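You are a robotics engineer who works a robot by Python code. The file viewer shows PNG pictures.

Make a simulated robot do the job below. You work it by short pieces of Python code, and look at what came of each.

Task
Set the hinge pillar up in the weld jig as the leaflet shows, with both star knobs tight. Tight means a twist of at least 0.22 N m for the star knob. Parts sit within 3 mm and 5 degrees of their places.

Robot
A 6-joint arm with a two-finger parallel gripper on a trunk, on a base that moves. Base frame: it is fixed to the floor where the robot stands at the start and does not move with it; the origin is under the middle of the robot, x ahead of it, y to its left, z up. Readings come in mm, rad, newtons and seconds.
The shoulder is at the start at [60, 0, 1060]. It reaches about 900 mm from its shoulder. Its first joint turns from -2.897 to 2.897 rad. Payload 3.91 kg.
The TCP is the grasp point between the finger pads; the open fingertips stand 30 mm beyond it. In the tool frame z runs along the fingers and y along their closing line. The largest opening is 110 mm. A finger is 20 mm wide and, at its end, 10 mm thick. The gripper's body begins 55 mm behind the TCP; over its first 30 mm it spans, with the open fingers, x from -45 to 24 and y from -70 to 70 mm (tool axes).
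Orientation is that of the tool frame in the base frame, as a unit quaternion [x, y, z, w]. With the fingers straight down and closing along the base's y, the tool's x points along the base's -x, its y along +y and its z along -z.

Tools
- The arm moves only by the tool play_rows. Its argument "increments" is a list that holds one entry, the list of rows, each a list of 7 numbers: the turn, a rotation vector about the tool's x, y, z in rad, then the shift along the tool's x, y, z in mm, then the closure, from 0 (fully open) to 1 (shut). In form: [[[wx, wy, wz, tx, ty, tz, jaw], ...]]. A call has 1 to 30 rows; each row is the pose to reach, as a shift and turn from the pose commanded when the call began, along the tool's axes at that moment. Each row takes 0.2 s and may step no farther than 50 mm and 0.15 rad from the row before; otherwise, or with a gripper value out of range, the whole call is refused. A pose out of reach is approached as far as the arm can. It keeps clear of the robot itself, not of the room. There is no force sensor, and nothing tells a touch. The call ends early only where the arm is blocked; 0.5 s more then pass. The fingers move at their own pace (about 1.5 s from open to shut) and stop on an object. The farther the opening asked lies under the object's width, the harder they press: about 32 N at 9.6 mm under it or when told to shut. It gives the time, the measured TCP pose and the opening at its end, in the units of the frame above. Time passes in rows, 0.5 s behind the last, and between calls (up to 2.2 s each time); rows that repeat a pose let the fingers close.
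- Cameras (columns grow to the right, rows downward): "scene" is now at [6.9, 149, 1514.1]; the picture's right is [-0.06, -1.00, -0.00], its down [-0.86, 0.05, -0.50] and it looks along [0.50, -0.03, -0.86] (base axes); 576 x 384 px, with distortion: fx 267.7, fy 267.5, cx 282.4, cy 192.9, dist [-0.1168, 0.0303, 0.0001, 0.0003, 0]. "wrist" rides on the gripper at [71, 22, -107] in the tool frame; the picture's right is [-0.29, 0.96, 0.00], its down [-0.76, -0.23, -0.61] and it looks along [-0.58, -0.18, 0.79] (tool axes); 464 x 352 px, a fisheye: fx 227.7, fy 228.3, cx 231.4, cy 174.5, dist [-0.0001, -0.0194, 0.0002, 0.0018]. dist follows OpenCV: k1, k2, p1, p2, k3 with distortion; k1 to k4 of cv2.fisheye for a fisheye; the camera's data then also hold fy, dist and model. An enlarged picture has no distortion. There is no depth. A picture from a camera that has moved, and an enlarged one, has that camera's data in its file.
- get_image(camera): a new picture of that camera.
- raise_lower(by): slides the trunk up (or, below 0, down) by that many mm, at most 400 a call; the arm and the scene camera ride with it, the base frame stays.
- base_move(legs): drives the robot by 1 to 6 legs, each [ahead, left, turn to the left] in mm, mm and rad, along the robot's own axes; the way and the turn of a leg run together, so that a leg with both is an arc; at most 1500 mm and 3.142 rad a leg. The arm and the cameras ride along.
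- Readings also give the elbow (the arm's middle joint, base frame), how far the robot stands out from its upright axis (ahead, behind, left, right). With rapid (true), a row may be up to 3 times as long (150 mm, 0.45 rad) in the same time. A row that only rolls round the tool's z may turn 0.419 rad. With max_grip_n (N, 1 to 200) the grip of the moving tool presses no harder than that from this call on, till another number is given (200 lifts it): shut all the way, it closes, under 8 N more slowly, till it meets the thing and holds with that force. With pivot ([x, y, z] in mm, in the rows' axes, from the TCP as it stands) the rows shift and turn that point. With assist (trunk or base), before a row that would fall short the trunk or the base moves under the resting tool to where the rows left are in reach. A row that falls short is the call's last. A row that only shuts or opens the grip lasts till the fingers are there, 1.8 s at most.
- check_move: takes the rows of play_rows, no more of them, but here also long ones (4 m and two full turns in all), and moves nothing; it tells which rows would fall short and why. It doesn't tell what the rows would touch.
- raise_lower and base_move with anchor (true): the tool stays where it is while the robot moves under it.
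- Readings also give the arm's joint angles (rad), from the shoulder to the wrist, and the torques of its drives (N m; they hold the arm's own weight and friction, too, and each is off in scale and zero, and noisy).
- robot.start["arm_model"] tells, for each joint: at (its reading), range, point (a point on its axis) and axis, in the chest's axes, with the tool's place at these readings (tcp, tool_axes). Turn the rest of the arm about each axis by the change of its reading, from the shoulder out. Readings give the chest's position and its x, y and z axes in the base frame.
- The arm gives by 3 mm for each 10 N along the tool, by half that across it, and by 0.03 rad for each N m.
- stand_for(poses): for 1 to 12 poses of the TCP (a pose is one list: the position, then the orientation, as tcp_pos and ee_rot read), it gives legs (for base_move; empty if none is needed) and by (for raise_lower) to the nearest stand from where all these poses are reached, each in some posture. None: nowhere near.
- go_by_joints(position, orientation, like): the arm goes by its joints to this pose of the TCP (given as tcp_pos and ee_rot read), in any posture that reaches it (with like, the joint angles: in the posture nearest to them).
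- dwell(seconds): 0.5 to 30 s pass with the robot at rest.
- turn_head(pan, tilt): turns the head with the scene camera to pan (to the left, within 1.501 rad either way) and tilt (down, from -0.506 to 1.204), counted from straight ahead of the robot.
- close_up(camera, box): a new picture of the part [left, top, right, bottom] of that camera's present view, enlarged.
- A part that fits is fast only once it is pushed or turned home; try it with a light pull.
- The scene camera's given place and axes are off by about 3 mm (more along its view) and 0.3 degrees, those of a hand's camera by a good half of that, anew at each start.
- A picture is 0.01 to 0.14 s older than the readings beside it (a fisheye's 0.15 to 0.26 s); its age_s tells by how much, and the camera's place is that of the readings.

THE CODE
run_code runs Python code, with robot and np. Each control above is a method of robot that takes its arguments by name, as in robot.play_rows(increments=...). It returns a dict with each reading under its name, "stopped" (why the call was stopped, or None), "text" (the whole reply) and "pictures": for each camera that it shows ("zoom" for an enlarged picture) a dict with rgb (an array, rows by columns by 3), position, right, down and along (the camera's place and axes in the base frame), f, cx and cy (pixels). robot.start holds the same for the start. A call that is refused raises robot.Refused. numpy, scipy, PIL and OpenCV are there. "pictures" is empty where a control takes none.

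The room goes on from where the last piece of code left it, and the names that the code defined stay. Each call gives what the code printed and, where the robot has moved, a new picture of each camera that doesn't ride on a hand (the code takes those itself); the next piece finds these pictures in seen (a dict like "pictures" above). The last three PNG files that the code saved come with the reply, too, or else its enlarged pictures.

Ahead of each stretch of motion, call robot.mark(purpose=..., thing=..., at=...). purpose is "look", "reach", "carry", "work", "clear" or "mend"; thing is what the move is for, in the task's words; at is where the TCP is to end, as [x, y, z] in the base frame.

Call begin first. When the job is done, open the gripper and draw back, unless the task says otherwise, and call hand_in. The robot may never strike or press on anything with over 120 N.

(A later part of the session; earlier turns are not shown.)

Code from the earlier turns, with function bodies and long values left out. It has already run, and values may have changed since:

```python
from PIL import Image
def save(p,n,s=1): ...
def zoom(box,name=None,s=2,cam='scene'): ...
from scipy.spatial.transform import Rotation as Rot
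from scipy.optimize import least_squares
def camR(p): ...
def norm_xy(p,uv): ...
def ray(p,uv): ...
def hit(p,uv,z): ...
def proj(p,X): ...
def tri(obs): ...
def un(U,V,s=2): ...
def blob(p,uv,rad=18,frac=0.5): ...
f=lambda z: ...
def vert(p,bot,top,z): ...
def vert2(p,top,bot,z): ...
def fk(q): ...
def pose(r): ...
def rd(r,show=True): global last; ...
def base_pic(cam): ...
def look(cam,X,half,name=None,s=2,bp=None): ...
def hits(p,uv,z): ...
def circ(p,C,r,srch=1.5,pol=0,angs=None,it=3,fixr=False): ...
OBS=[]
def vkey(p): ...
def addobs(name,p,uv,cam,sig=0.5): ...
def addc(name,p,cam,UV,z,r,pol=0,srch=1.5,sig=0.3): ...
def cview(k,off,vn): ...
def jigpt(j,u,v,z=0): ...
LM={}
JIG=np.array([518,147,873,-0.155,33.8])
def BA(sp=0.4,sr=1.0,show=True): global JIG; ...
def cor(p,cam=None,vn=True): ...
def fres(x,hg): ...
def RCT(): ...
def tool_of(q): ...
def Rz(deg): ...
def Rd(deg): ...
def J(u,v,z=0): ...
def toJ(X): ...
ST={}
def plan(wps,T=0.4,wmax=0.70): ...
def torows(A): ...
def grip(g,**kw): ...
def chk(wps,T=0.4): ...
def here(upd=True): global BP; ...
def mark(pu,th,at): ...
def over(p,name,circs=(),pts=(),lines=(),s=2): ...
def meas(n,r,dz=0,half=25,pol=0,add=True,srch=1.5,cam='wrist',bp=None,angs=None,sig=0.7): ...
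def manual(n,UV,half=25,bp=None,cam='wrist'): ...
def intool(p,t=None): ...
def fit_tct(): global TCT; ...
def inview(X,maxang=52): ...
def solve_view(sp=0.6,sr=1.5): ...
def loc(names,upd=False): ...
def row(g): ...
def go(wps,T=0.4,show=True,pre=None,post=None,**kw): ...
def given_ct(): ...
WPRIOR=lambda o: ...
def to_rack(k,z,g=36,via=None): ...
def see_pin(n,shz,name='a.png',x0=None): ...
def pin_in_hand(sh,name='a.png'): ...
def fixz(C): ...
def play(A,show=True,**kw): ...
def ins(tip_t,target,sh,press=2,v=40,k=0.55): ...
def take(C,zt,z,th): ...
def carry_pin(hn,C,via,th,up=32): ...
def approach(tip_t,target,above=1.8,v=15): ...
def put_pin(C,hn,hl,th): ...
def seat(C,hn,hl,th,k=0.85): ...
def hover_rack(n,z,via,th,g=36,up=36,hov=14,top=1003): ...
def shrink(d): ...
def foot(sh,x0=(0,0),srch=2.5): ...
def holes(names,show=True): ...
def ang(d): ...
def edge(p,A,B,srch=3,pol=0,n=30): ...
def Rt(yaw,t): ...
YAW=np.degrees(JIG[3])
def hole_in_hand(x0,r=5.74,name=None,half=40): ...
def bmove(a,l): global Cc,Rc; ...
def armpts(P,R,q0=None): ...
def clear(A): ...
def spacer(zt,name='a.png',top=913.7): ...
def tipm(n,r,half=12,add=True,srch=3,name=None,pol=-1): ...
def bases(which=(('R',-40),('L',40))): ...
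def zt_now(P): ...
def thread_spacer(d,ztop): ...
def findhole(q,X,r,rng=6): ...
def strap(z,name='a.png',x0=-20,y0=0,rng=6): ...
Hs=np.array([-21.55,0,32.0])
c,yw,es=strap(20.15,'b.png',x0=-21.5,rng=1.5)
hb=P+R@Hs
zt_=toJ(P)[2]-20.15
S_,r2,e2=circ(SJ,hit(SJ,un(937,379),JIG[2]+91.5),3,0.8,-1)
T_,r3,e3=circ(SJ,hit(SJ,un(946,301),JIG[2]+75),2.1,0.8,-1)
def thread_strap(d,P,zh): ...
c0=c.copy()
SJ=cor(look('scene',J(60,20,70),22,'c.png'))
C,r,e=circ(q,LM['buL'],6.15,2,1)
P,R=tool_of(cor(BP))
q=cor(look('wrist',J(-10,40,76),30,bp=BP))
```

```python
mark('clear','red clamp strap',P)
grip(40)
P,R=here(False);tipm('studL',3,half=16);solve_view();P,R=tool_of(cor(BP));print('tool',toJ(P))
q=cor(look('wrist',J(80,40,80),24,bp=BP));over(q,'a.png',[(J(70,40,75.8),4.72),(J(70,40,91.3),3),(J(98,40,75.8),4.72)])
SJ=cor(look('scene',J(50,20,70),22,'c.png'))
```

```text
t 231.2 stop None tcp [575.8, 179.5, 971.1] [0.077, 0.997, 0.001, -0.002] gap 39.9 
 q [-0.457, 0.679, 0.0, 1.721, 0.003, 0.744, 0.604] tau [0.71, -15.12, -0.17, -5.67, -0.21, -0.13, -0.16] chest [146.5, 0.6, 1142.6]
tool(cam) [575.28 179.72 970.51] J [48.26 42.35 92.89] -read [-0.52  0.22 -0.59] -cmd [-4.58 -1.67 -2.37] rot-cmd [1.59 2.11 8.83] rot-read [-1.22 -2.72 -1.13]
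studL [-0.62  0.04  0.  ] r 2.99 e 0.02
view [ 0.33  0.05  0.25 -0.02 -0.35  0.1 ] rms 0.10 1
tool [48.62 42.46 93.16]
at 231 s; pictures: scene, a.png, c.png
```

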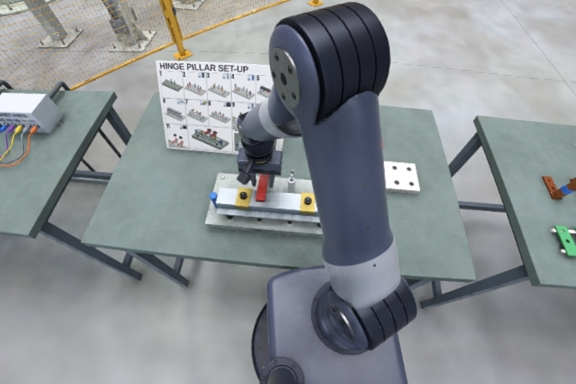

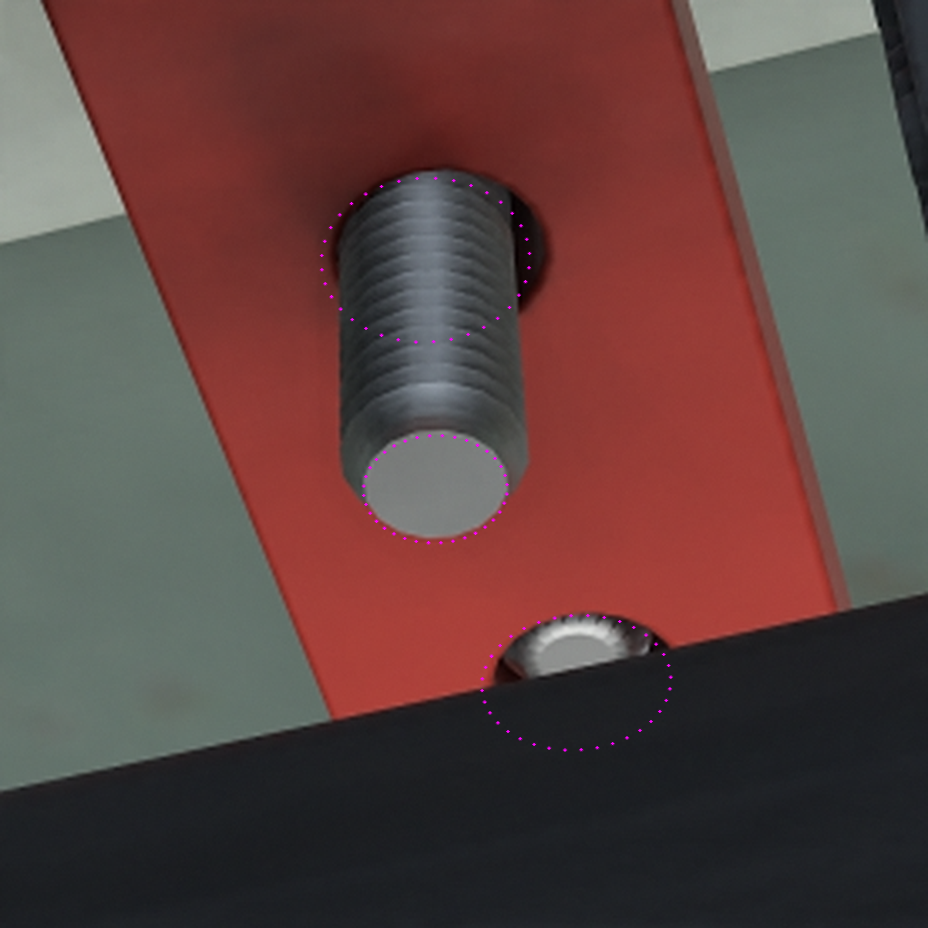

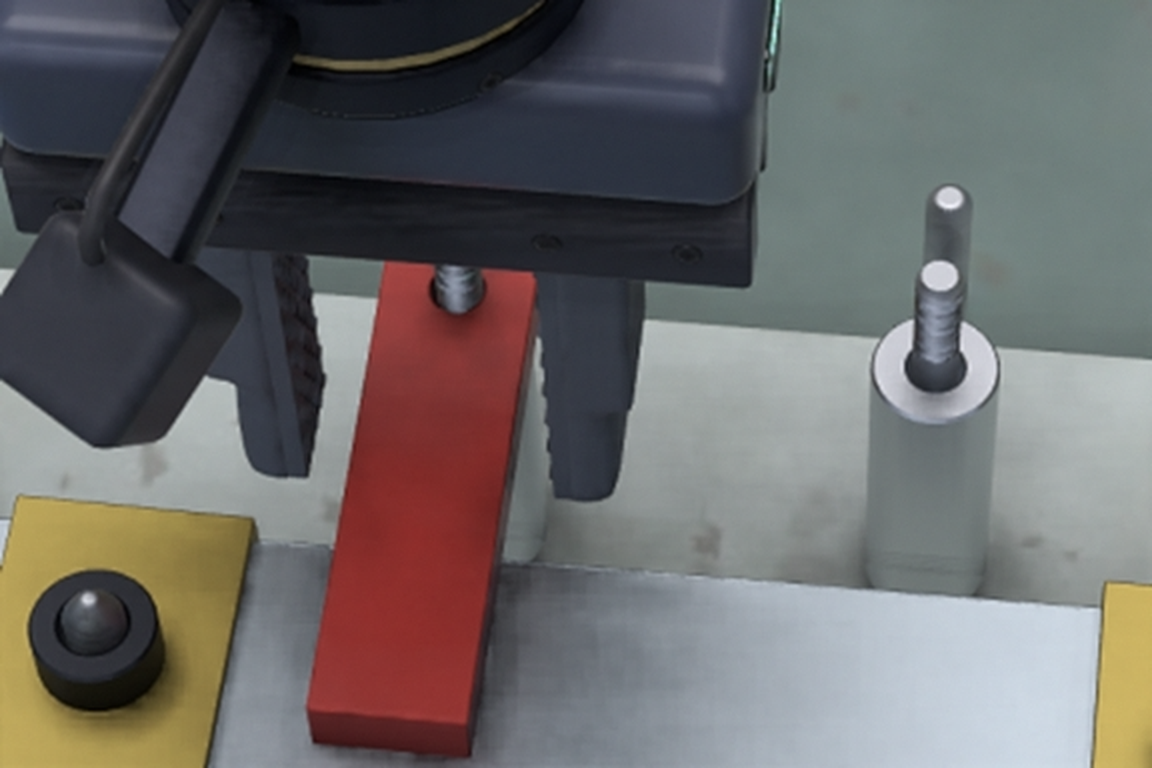

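```python
p=base_pic('scene');Image.fromarray(p['rgb']).resize((1152,768),Image.LANCZOS).save('s.png')
q=look('scene',LM['rR1'],30,'a.png',bp=p)
print(last)
```

```text
{'stopped': None, 'text': "t: 231.2\ntcp_pos: [575.8, 179.5, 971.1]\nee_rot: [0.077, 0.997, 0.001, -0.002]\nfinger_gap: 39.9\njoint angles: [-0.457, 0.679, 0.0, 1.721, 0.003, 0.744, 0.604]\njoint torques: [0.71, -15.12, -0.17, -5.67, -0.21, -0.13, -0.16]\nelbow: [391.6, 87.8, 1443.4]\njoints allow a turn about the tool's z of: [2.269, -3.491]\ntrunk travel left (down, up): [-582.0, 8.0]\nrobot x, y, heading: [144.1, -3.6, -0.003]\nstands out: [487.0, 296.0, 296.0, 296.0]\nchest position: [146.5, 0.6, 1142.6]\nchest axes: [[1.0, -0.0056, -0.0006], [0.0056, 1.0, -0.0009], [0.0006, 0.0009, 1.0]]\nhead pan, tilt: [-0.056, 1.042]", 't': 231.2, 'tcp_pos': [575.8, 179.5, 971.1], 'ee_rot': [0.077, 0.997, 0.001, -0.002], 'finger_gap': 39.9, 'joint angles': [-0.457, 0.679, 0.0, 1.721, 0.003, 0.744, 0.604], 'joint torques': [0.71, -15.12, -0.17, -5.67, -0.21, -0.13, -0.16], 'elbow': [391.6, 87.8, 1443.4], "joints allow a turn about the tool's z of": [2.269, -3.491], 'trunk travel left (down, up)': [-582.0, 8.0], 'robot x, y, heading': [144.1, -3.6, -0.003], 'stands out': [487.0, 296.0, 296.0, 296.0], 'chest position': [146.5, 0.6, 1142.6], 'chest axes': [[1.0, -0.0056, -0.0006], [0.0056, 1.0, -0.0009], [0.0006, 0.0009, 1.0]], 'head pan, tilt': [-0.056, 1.042], 'pictures': {}}
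at 231 s; pictures: s.png, a.png
```

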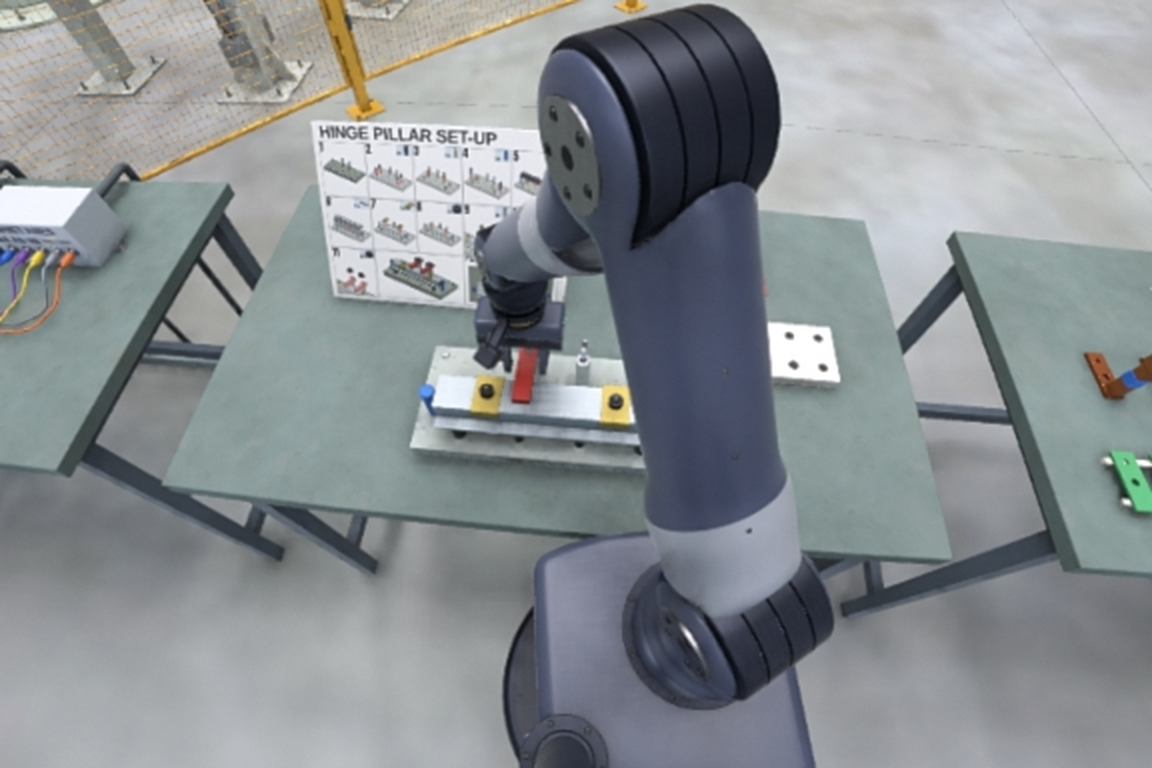

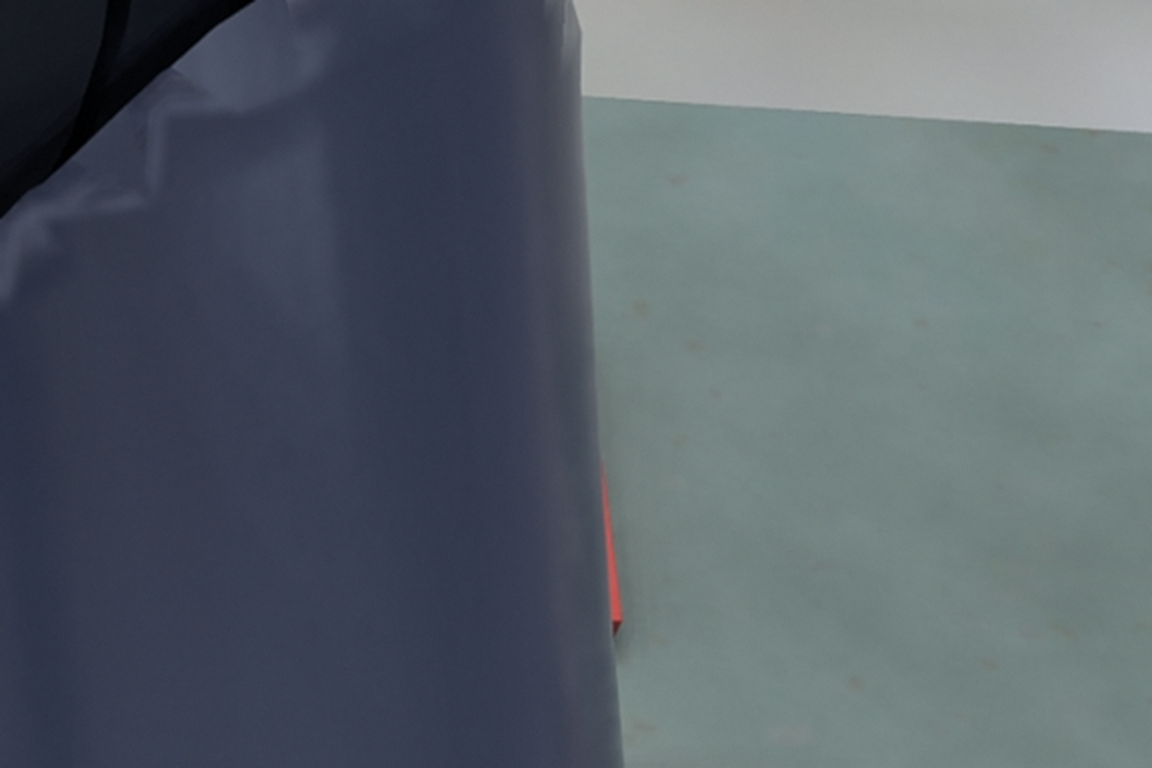

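```python
dirR=(LM['rR2']-LM['rR1']);dirR[2]=0;dirR/=np.linalg.norm(dirR);yR=ang(dirR);G=LM['rR1']-20*dirR
print(G,yR)
ST['bp']=np.array([-4.5,-2.3,-1.2])
w=[dict(d=[0,0,55],v=150,g=44),dict(p=[700,-60,1030],R=Rd(yR)),dict(p=[G[0],G[1],950]),dict(p=[G[0],G[1],897],v=120)]
clear(plan(w));chk(w)
```

```text
[ 820.54 -251.68  861.75] -9.464649702303825
rows 17 arm axis to leaflet 221, hand to leaflet 121, min elbow 0.48 end q [ 0.38  1.4   0.    0.48 -0.    1.26 -0.21]
17 every row is in reach
at 231 s; pictures: scene
```

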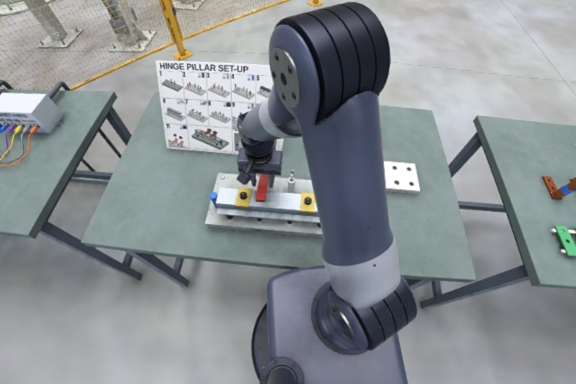

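```python
mark('reach','red clamp strap',[G[0],G[1],897])
w=[dict(d=[0,0,55],v=150,g=44),dict(p=[700,-60,1030],R=Rd(yR)),dict(p=[G[0],G[1],950]),dict(p=[G[0],G[1],899],v=120)]
go(w)
P,R=here(False)
Image.fromarray(BP['rgb']).resize((928,704),Image.LANCZOS).save('w.png')
print(zt_now(P))
c,yw,es=strap(zt_now(P)-861.7,'a.png')
```

```text
t 235.6 stop None tcp [822.3, -249.7, 896.1] [0.082, 0.997, 0.0, -0.002] gap 43.2 
 q [0.377, 1.396, 0.0, 0.49, 0.0, 1.257, -0.22] tau [0.71, -24.92, -0.16, -8.14, -0.11, -0.09, -0.15] chest [147.7, -1.4, 1142.3]
tool(cam) [ 822.73 -250.98  896.97] J [ 359.57 -344.72   19.35] -read [ 0.43 -1.28  0.87] -cmd [-2.31 -1.6  -3.23] rot-cmd [-0.34  2.2  11.05] rot-read [-1.17 -2.79  1.49]
896.6649066245965
hole [-17.97  -2.11  34.96] r 4.83 e 0.04 edges [(-15.24, -15.41, 0.02), (10.37, 10.08, 0.04)] nose 63.5 63.5 yaw in tool -0.36 by hole -0.47
at 236 s; pictures: scene, w.png, a.png
```

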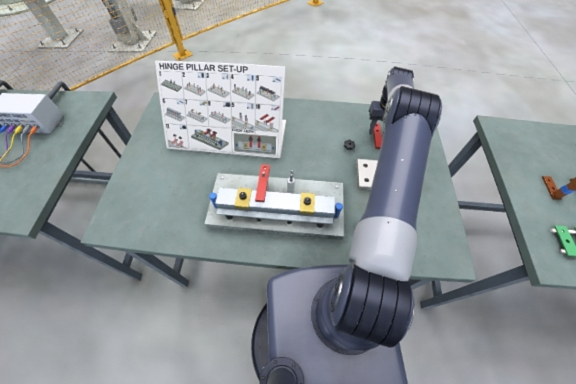

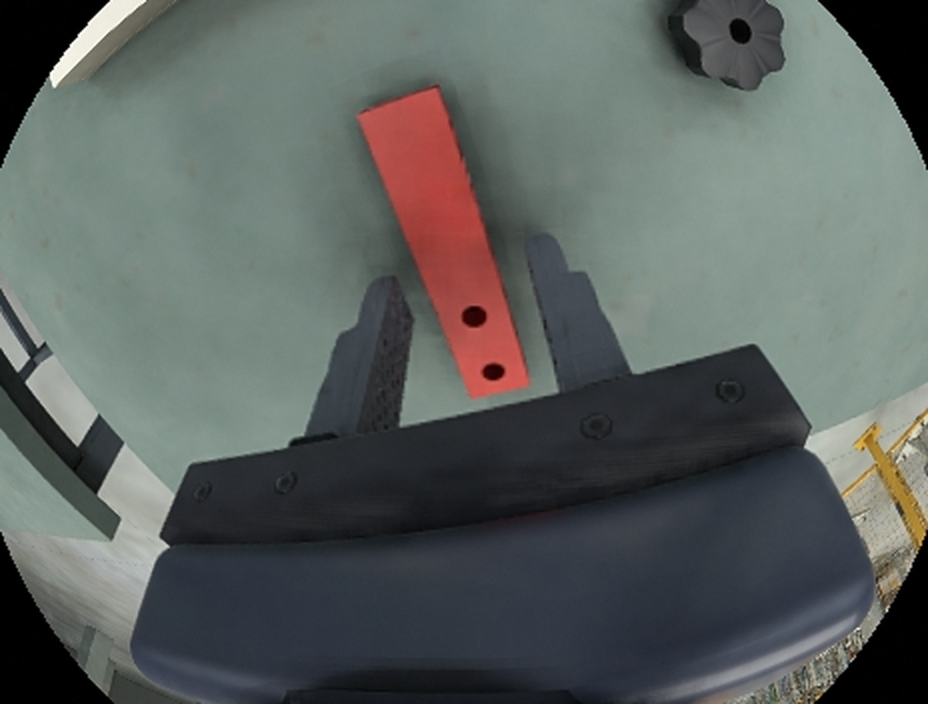

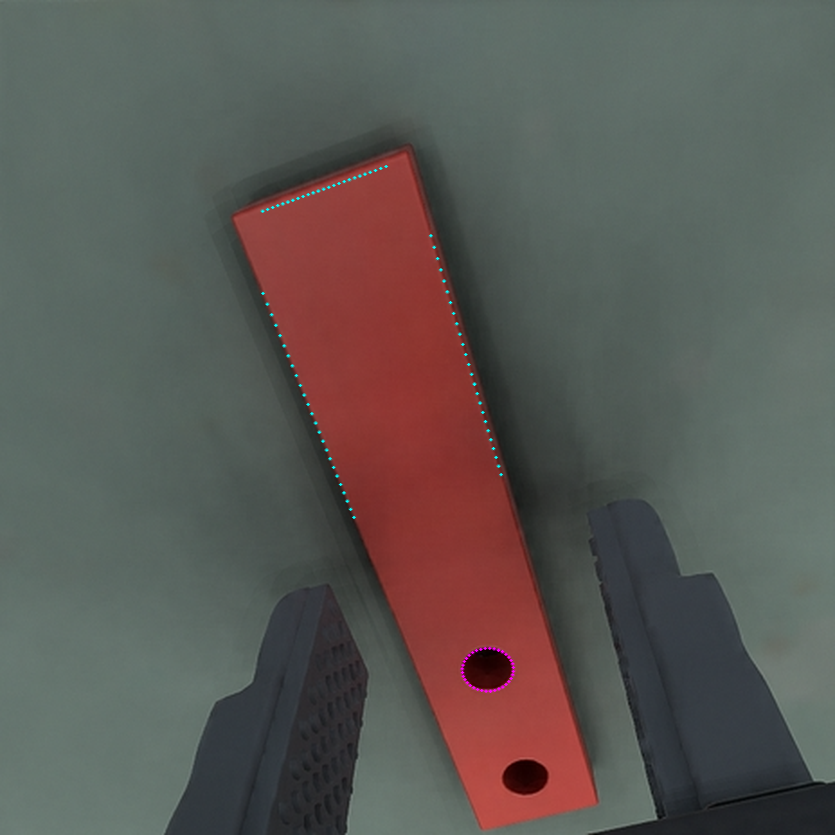

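```python
try:
    tipm('kn2',4.36,half=16,pol=1,add=False,name='k.png')
except Exception as e: print(e)
d=R@[2.5,-2.25,0];z0=zt_now(P)
mark('reach','red clamp strap',[P[0]+d[0],P[1]+d[1],881.6])
go([dict(d=[d[0],d[1],881.8-z0],v=50,g=36)],T=0.3,post=0)
P,R=here(False);print(zt_now(P))
c,yw,es=strap(zt_now(P)-861.7,'a.png')
```

```text
kn2 [-0.76 -0.47  0.  ] r 4.40 e 0.00
t 237.2 stop None tcp [820.9, -252.6, 882.6] [0.081, 0.997, 0.0, 0.002] gap 25.8 
 q [0.384, 1.412, 0.0, 0.503, 0.002, 1.223, -0.227] tau [0.84, -24.66, -0.15, -7.94, -0.15, -0.06, -0.15] chest [147.7, -1.4, 1142.3]
tool(cam) [ 820.17 -252.66  881.68] J [ 357.31 -346.78    4.06] -read [-0.73 -0.06 -0.92] -cmd [-2.04 -1.46 -3.66] rot-cmd [ 1.59 -1.89 11.15] rot-read [ 1.43  1.1  -0.4 ]
882.2020674416617
hole [-20.35   0.17  20.5 ] r 4.81 e 0.04 edges [(-12.92, -13.03, 0.02), (13.52, 13.21, 0.03)] nose 61.2 61.2 yaw in tool -0.34 by hole 0.02
at 237 s; pictures: scene, k.png, a.png
```

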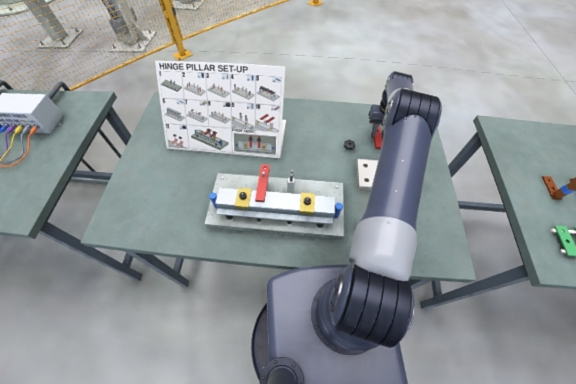

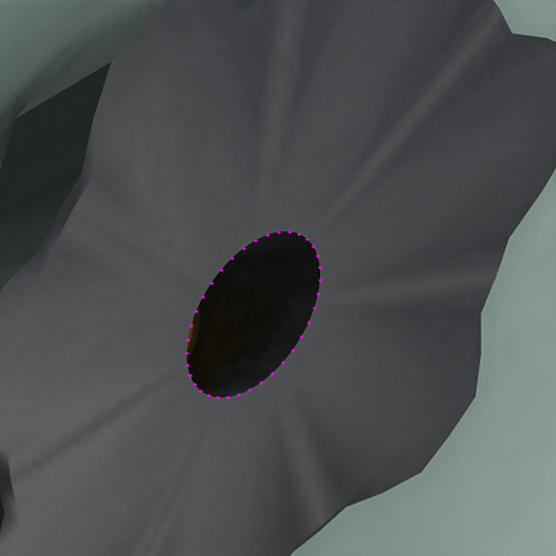

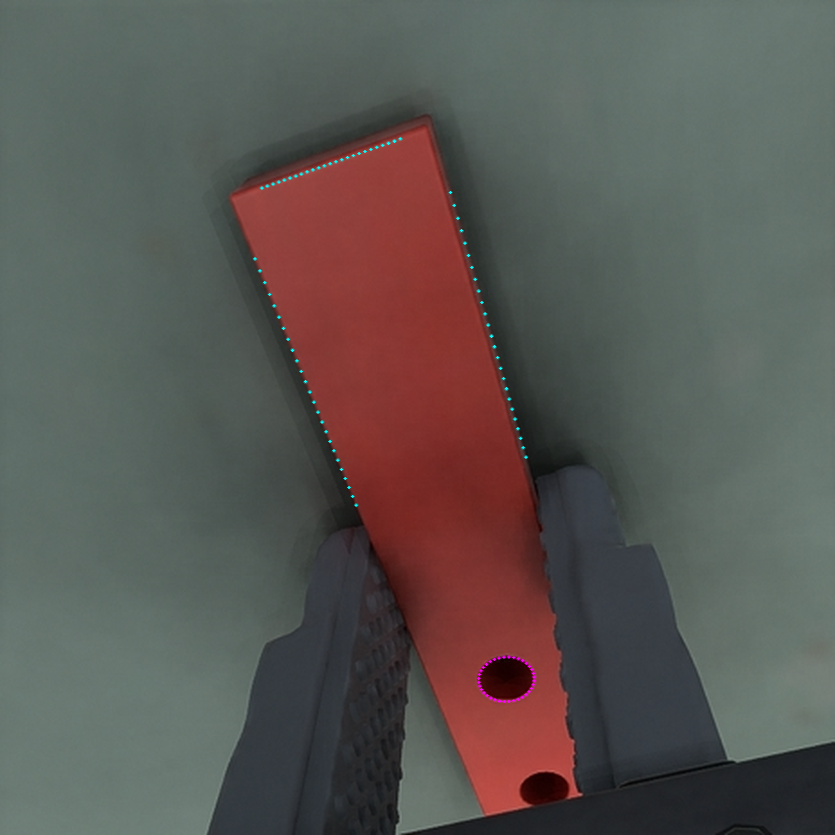

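```python
ST['bp']=np.array([-4.5,-2.6,-1.2])
T=LM['studR']-Rd(YAW)@[-20.4,0.15,0];T[2]=JIG[2]+96.5+32.4
print(T,toJ(T))
w=[dict(d=[0,0,70],v=170),dict(p=[700,-70,1025],R=Rd(YAW)),dict(p=[T[0],T[1],1028]),dict(p=T,v=70)]
clear(plan(w))
mark('carry','red clamp strap',T)
go(w)
P,R=here(False)
Image.fromarray(BP['rgb']).resize((928,704),Image.LANCZOS).save('w.png')
print(zt_now(P))
c,yw,es=strap(20.4,'a.png')
```

```text
[ 563.83   98.23 1006.52] [ 49.6  -39.94 128.9 ]
rows 16 arm axis to leaflet 235, hand to leaflet 132, min elbow 0.50 end q [-0.28  0.53  0.    1.83 -0.    0.78  0.44]
t 241.4 stop None tcp [564.5, 97.3, 1007.7] [0.078, 0.997, 0.0, 0.0] gap 25.8 
 q [-0.274, 0.518, 0.0, 1.843, 0.003, 0.778, 0.421] tau [0.87, -13.13, -0.16, -6.78, -0.03, -0.1, -0.22] chest [147.5, -1.0, 1140.6]
tool(cam) [ 563.78   97.27 1008.28] J [ 49.7  -40.89 130.66] -read [-0.72 -0.03  0.58] -cmd [-4.55 -3.56  0.56] rot-cmd [ 2.7  -2.41  9.25] rot-read [ 2.22 -3.4   1.29]
1007.9793344760283
hole [-20.29   0.16  20.4 ] r 4.78 e 0.04 edges [(-12.9, -13.08, 0.01), (12.94, 13.61, 0.1)] nose 61.2 61.2 yaw in tool 0.39 by hole -0.02
at 241 s; pictures: scene, w.png, a.png
```

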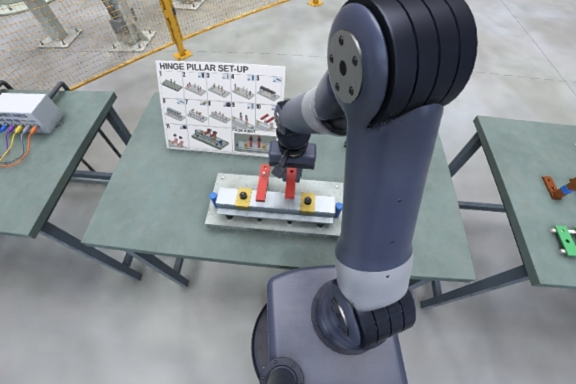

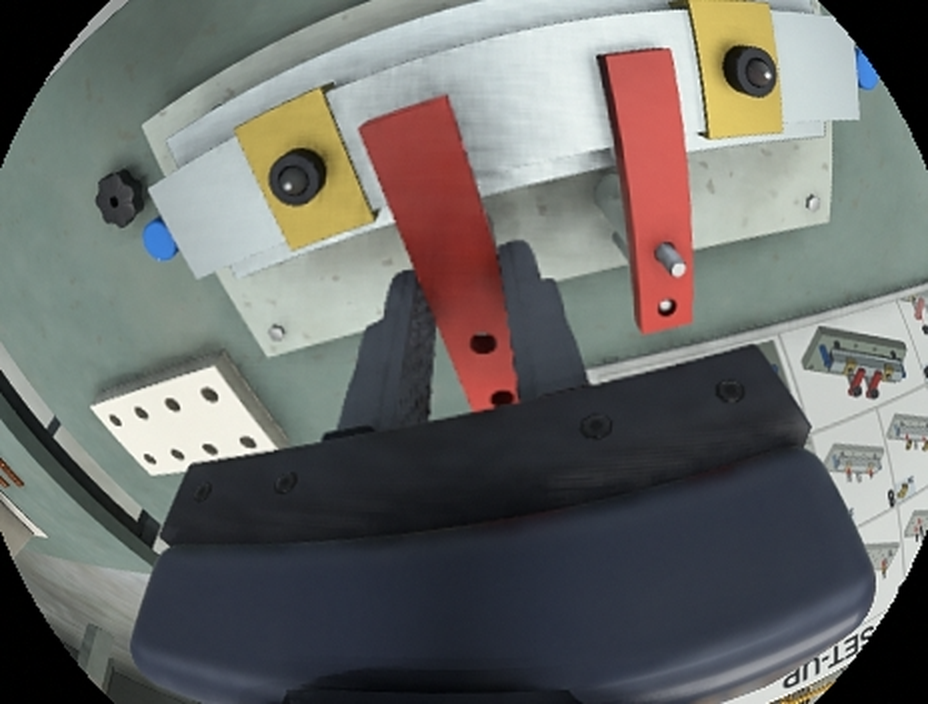

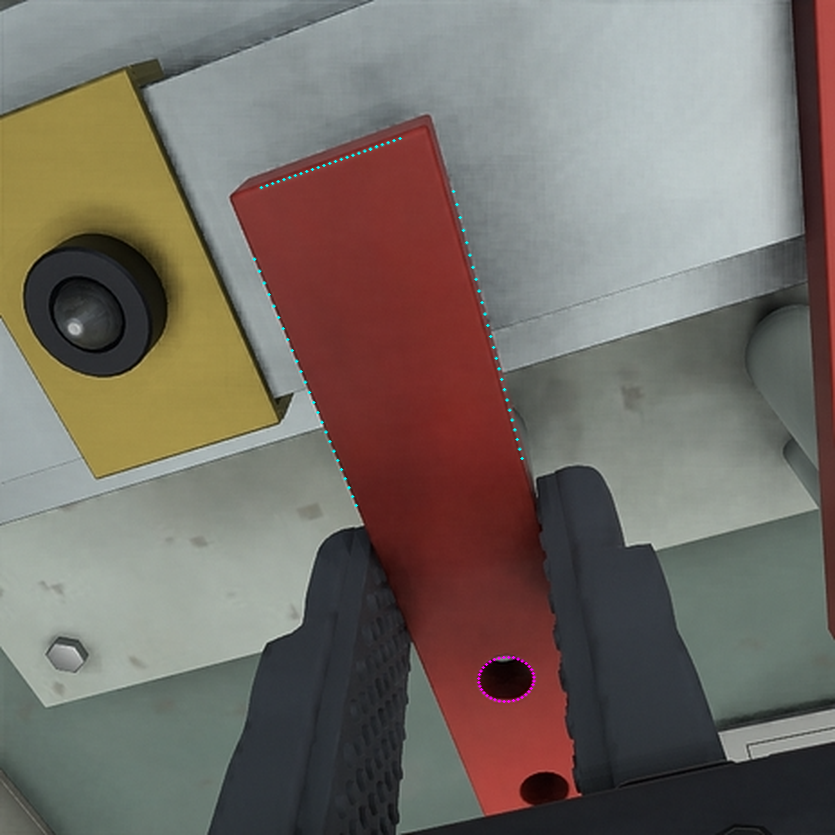

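```python
tipm('studL',3,name='a.png');tipm('pinL',2.1,name='b.png');tipm('kn1',4.36,pol=1,name='k.png')
for n in ('buL','buR'):
    try:
        q,C,rr=meas(n,6.5,pol=0,add=False,half=25)
    except Exception as e: print(e)
print([ (o[0]) for o in OBS if o[1]==vkey(BP)])
```

```text
studL [ 1.47 -1.65  0.  ] r 2.99 e 0.01
pinL [ 1.41 -1.76  0.  ] r 2.64 e 0.04
kn1 [ 0.6  -1.72  0.  ] r 4.37 e 0.01
buL d [ 0.46 -2.13  0.  ] r 6.14 e 0.02
buR d [-0.79  0.52  0.  ] r 7.50 e 0.36
['studL', 'pinL', 'kn1']
at 241 s; pictures: a.png, b.png, k.png
```

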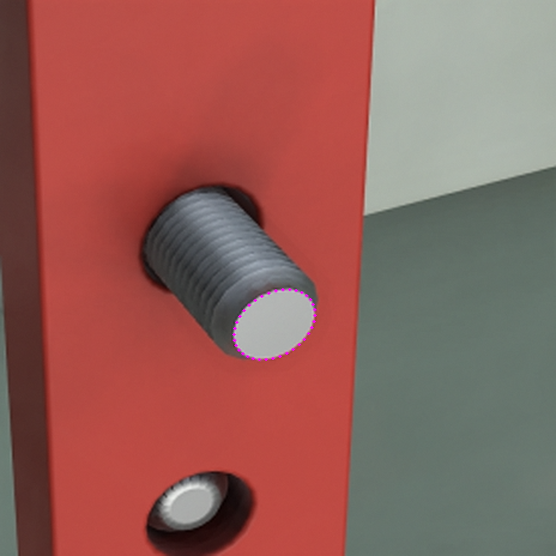

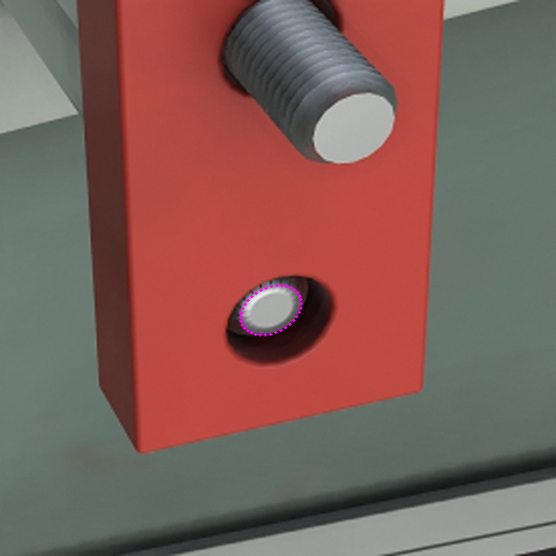

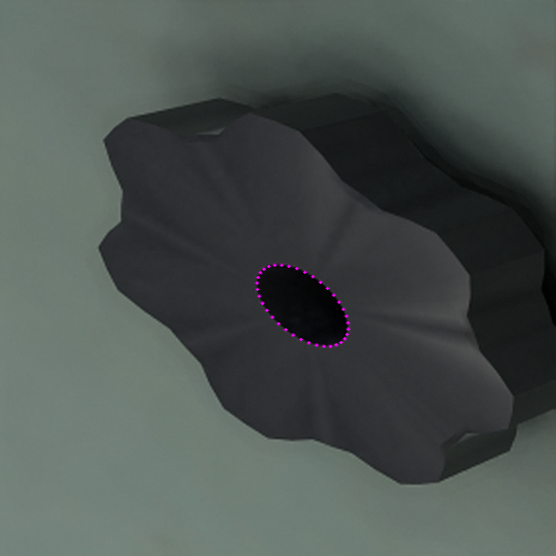

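```python
solve_view(sp=1.0)
P,R=tool_of(cor(BP));print(P,toJ(P))
H=P+R@c;print('hole',H,toJ(H),'stud',LM['studR'],toJ(LM['studR']),'err',(LM['studR']-H)[:2], 'yaw',ang(-R[:,0]),YAW)
Hb=P+R@[c[0],c[1],32.4];print('bottom',toJ(Hb))
q2=look('wrist',H,14,'a.png',bp=BP)
ps=base_pic('scene');qs=look('scene',LM['studR'],14,'b.png',bp=ps)
over(cor(qs,'scene'),'b.png',[(H,4.72),(LM['studR'],3)],s=1.5)
over(cor(q2),'a.png',[(H,4.72),(LM['studR'],3),(Hb,4.72)],s=1.5)
```

```text
view [-1.04  1.6  -0.33 -0.1   0.24  1.69] rms 0.25 3
[ 562.77   98.98 1007.93] [ 48.44 -39.36 130.31]
hole [582.91  96.09 987.59] [ 68.78 -39.09 109.97] stud [584.    95.22 969.56] [ 70.   -39.78  91.94] err [ 1.1  -0.87] yaw -8.77650074183212 -8.915961119358164
bottom [ 68.81 -39.06  97.97]
at 241 s; pictures: b.png, a.png
```

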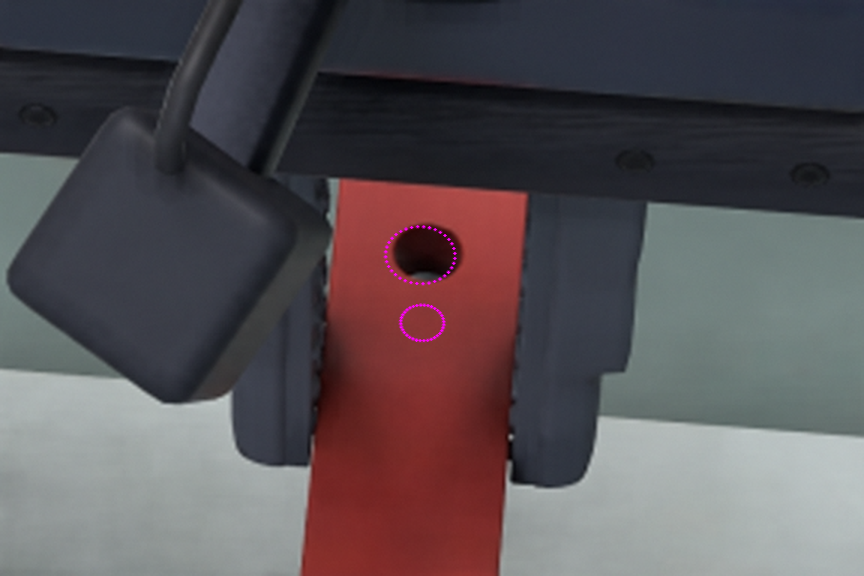

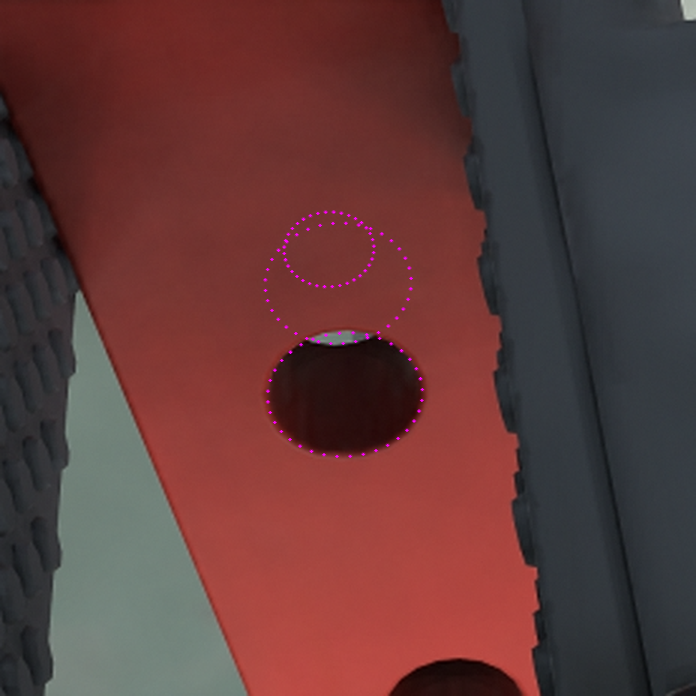

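```python
c0=c.copy();z0=zt_now(P)
mark('carry','red clamp strap',P+[1.1,-0.9,-34.4])
go([dict(d=[1.1,-1.0,-3],v=10),dict(d=[0,0,-11],v=20)],T=0.3)
P1,R1=here(False);z1=zt_now(P1);print('went down',z0-z1)
c,yw,es=strap(20.4,'b.png',x0=c0[0],rng=1.5)
tipm('studL',3);tipm('pinL',2.1);tipm('kn1',4.36,pol=1)
solve_view(sp=1.0)
P,R=tool_of(cor(BP));H=P+R@c;print('hole',toJ(H),'err',(LM['studR']-H)[:2], 'yaw',ang(-R[:,0]))
q2=look('wrist',H,14,'a.png',bp=BP);over(cor(q2),'a.png',[(H,4.72),(LM['studR'],3)],s=1.2)
```

```text
t 243.1 stop None tcp [565.2, 94.7, 1000.2] [0.077, 0.997, 0.002, 0.005] gap 25.9 
 q [-0.269, 0.539, 0.0, 1.847, 0.002, 0.745, 0.417] tau [1.64, -6.91, -0.03, -4.38, -0.23, -0.82, -0.23] chest [146.0, 0.3, 1143.0]
tool(cam) [563.72  97.09 999.78] J [ 49.67 -41.08 122.16] -read [-1.48  2.39 -0.42] -cmd [-5.71 -2.75  6.06] rot-cmd [ 2.96 -9.9  10.48] rot-read [-0.7  -0.61  0.51]
went down 8.084147514040524
hole [-21.39  -0.21  20.4 ] r 5.02 e 0.08 edges [(-12.7, -12.1, 0.01), (13.03, 13.91, 0.13)] nose 58.9 58.8 yaw in tool 1.16 by hole 0.74
studL [-0.74  0.78  0.  ] r 2.97 e 0.01
pinL [-0.98  0.68  0.  ] r 2.62 e 0.03
kn1 [-1.18  1.    0.  ] r 4.37 e 0.01
view [ 0.78 -0.76 -0.05 -0.48 -0.68  0.88] rms 0.36 3
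hole [ 72.27 -41.76 102.01] err [-1.94  2.31] yaw -8.753402431465117
at 243 s; pictures: scene, b.png, a.png
```

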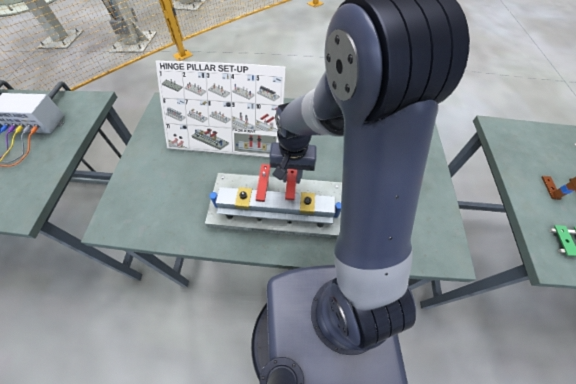

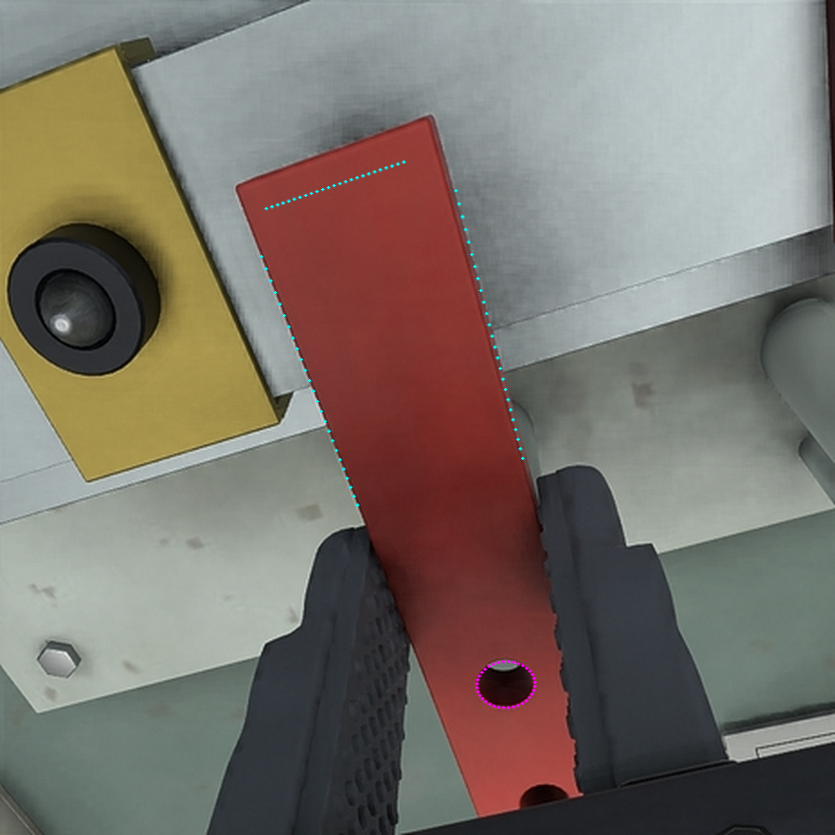

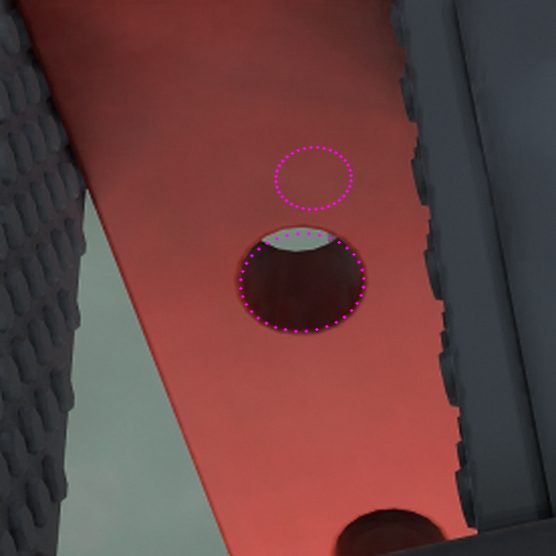

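```python
Pq,Rq=tool_of(cor(BP))
qa=intool(look('wrist',Pq+Rq@[58,0,24],40,'a.png',s=1.5,bp=BP))
qb=intool(look('wrist',Pq+Rq@[-30,0,18],34,'b.png',s=1.5,bp=BP))
qs=look('scene',LM['studR']+[-25,0,0],26,'c.png',s=1.2)
print(qa['rgb'].shape,qb['rgb'].shape)
```

```text
(464, 464, 3) (464, 464, 3)
at 243 s; pictures: a.png, b.png, c.png
```

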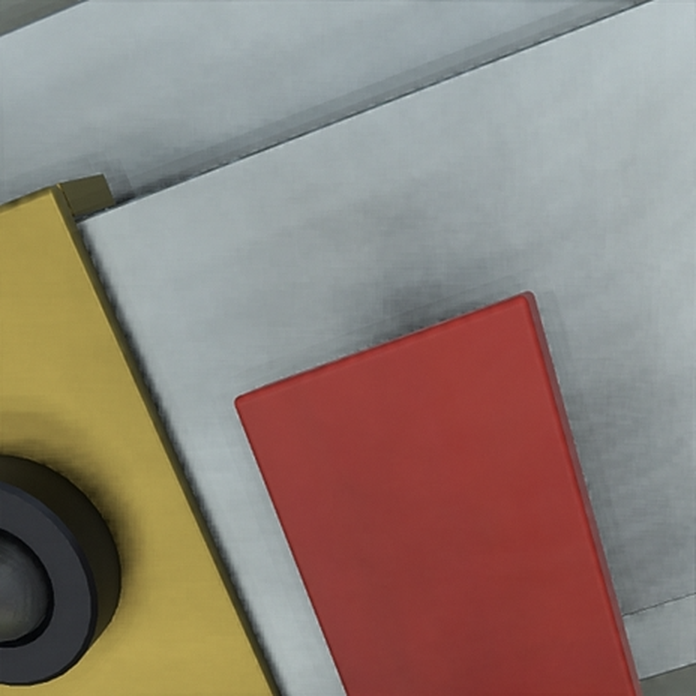

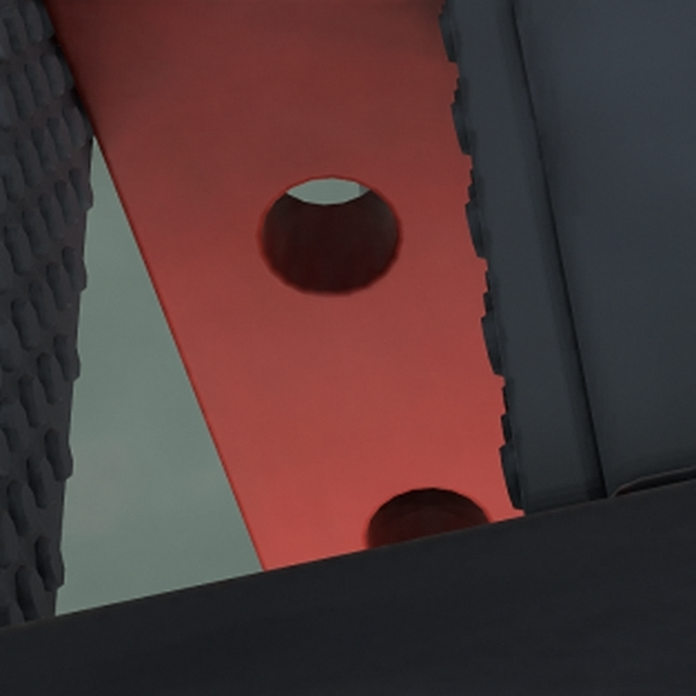

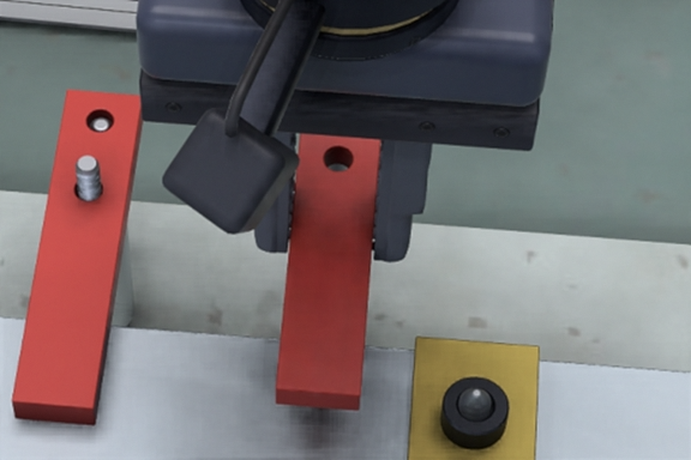

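```python
def un_(U,V,s): return np.array([(U+.5)/s-.5,(V+.5)/s-.5])
th=np.radians(np.arange(0,360,2));CIR=np.c_[np.cos(th),np.sin(th),0*th]
def sres(x,full=False):
    Rm=Rot.from_rotvec([0,x[3],0]).as_matrix();t=np.array(x[:3])
    f=lambda X:np.atleast_2d(X)@Rm.T+t
    r=[]
    def dc(q,C,rad,pts):
        uv=proj(q,f(np.array(C)+rad*CIR))
        for p_ in pts:
            u=un_(*p_,1.5);d=np.linalg.norm(uv-u,axis=1);k=d.argmin();tn=uv[(k+1)%180]-uv[k-1];tn/=np.linalg.norm(tn)
            r.append(np.cross(tn,u-uv[k]))
    dc(qb,[0,0,0],4.78,[(258,235),(402,232),(330,177),(330,294),(285,193),(374,191)])
    dc(qb,[0,0,12],4.72,[(328,204),(300,200),(355,198)])
    dc(qb,[-28,0,0],4.78,[(428,488),(366,533),(488,520)])
    for p_,X in (((236,402),[x[4],-13,0.3]),((532,293),[x[4],13,0.3])):
        r.extend(0.5*(proj(qa,f(X))[0]-un_(*p_,1.5)))
    r.append((x[4]-82)/0.5)
    return np.array(r)
s=least_squares(sres,[-21,0,18,-0.1,82],diff_step=1e-3,x_scale=[1,1,1,.01,1]);print(s.x,np.degrees(s.x[3]),s.fun)
Rm=Rot.from_rotvec([0,s.x[3],0]).as_matrix();t=s.x[:3]
for nm,X in (('hole top',[0,0,0]),('hole bottom',[0,0,12]),('nose bottom',[82,0,12]),('hole2 bottom',[-28,0,12])):
    print(nm,Rm@X+t,toJ(Pq+Rq@(Rm@X+t)))
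print(toJ(Pq),Rot.from_matrix(Rq@Rd(YAW).T).as_rotvec())
```

```text
[-19.91   0.13  18.6   -0.08  81.9 ] -4.619055357323661 [-1.66 -1.6  -0.5   0.56  0.51  0.28 -0.39 -1.03 -0.05 -0.97  0.35  0.32  0.3  -0.82 -0.74  0.77 -0.21]
hole top [-19.91   0.13  18.6 ] [ 70.77 -41.43 103.8 ]
hole bottom [-20.88   0.13  30.56] [ 71.87 -41.38  91.85]
nose bottom [60.86  0.13 37.16] [ -9.78 -41.61  84.34]
hole2 bottom [-48.79   0.13  28.3 ] [ 99.75 -41.3   94.41]
[ 50.66 -41.69 122.17] [ 0.   -0.01  0.  ]
at 243 s; pictures: none, as the robot has not moved
```

```python
piv=np.array([-20.9,0.13,30.5]);dRt=Rot.from_rotvec([0,0.066,0]).as_matrix()
dP=Rq@(piv-dRt@piv)+Rz(YAW)@[-1.6,1.5,0]+[0,0,3.5]
print(dP)
mark('mend','red clamp strap',Pq+dP)
Rn=ST['bR']@ST['R']@dRt
go([dict(d=dP,R=Rn,t=0.6)],T=0.3)
P1,R1=here(False);print(zt_now(P1))
tipm('studL',3);tipm('pinL',2.1);tipm('kn1',4.36,pol=1)
solve_view(sp=1.0)
Pq,Rq=tool_of(cor(BP))
for nm,X in (('hole top',[0,0,0]),('hole bottom',[0,0,12]),('nose bottom',[82,0,12]),('hole2 bottom',[-28,0,12])):
    print(nm,Rm@X+t,toJ(Pq+Rq@(Rm@X+t)))
qa=intool(look('wrist',Pq+Rq@[58,0,24],40,'a.png',s=1.5,bp=BP))
qb=intool(look('wrist',Pq+Rq@[-30,0,18],34,'b.png',s=1.5,bp=BP))
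qs=look('scene',LM['studR']+[-25,0,0],26,'c.png',s=1.2)
```

```text
[0.67 1.41 4.83]
t 244.4 stop None tcp [567.2, 97.7, 1000.1] [0.077, 0.997, 0.002, -0.028] gap 25.5 
 q [-0.26, 0.564, 0.0, 1.799, 0.031, 0.829, 0.387] tau [0.7, -12.45, -0.09, -5.9, 0.3, 0.04, -0.25] chest [147.7, 0.3, 1142.2]
tool(cam) [ 566.85   97.32 1000.  ] J [ 52.73 -40.36 122.38] -read [-0.35 -0.38 -0.1 ] -cmd [-3.24 -3.92  1.45] rot-cmd [-0.97 -9.04  8.12] rot-read [ 0.43 -0.34 -1.84]
1000.1677844516935
studL [0.5  0.37 0.  ] r 2.98 e 0.02
pinL [0.36 0.25 0.  ] r 2.62 e 0.04
kn1 [-0.27  0.35  0.  ] r 4.38 e 0.01
view [-0.17 -0.28 -0.32 -0.54 -0.2   1.31] rms 0.31 3
hole top [-19.91   0.13  18.6 ] [ 71.51 -40.49 102.42]
hole bottom [-20.88   0.13  30.56] [ 71.81 -40.49  90.43]
nose bottom [60.86  0.13 37.16] [-10.16 -40.59  88.37]
hole2 bottom [-48.79   0.13  28.3 ] [ 99.8  -40.46  91.13]
at 244 s; pictures: scene, a.png, b.png, c.png
```

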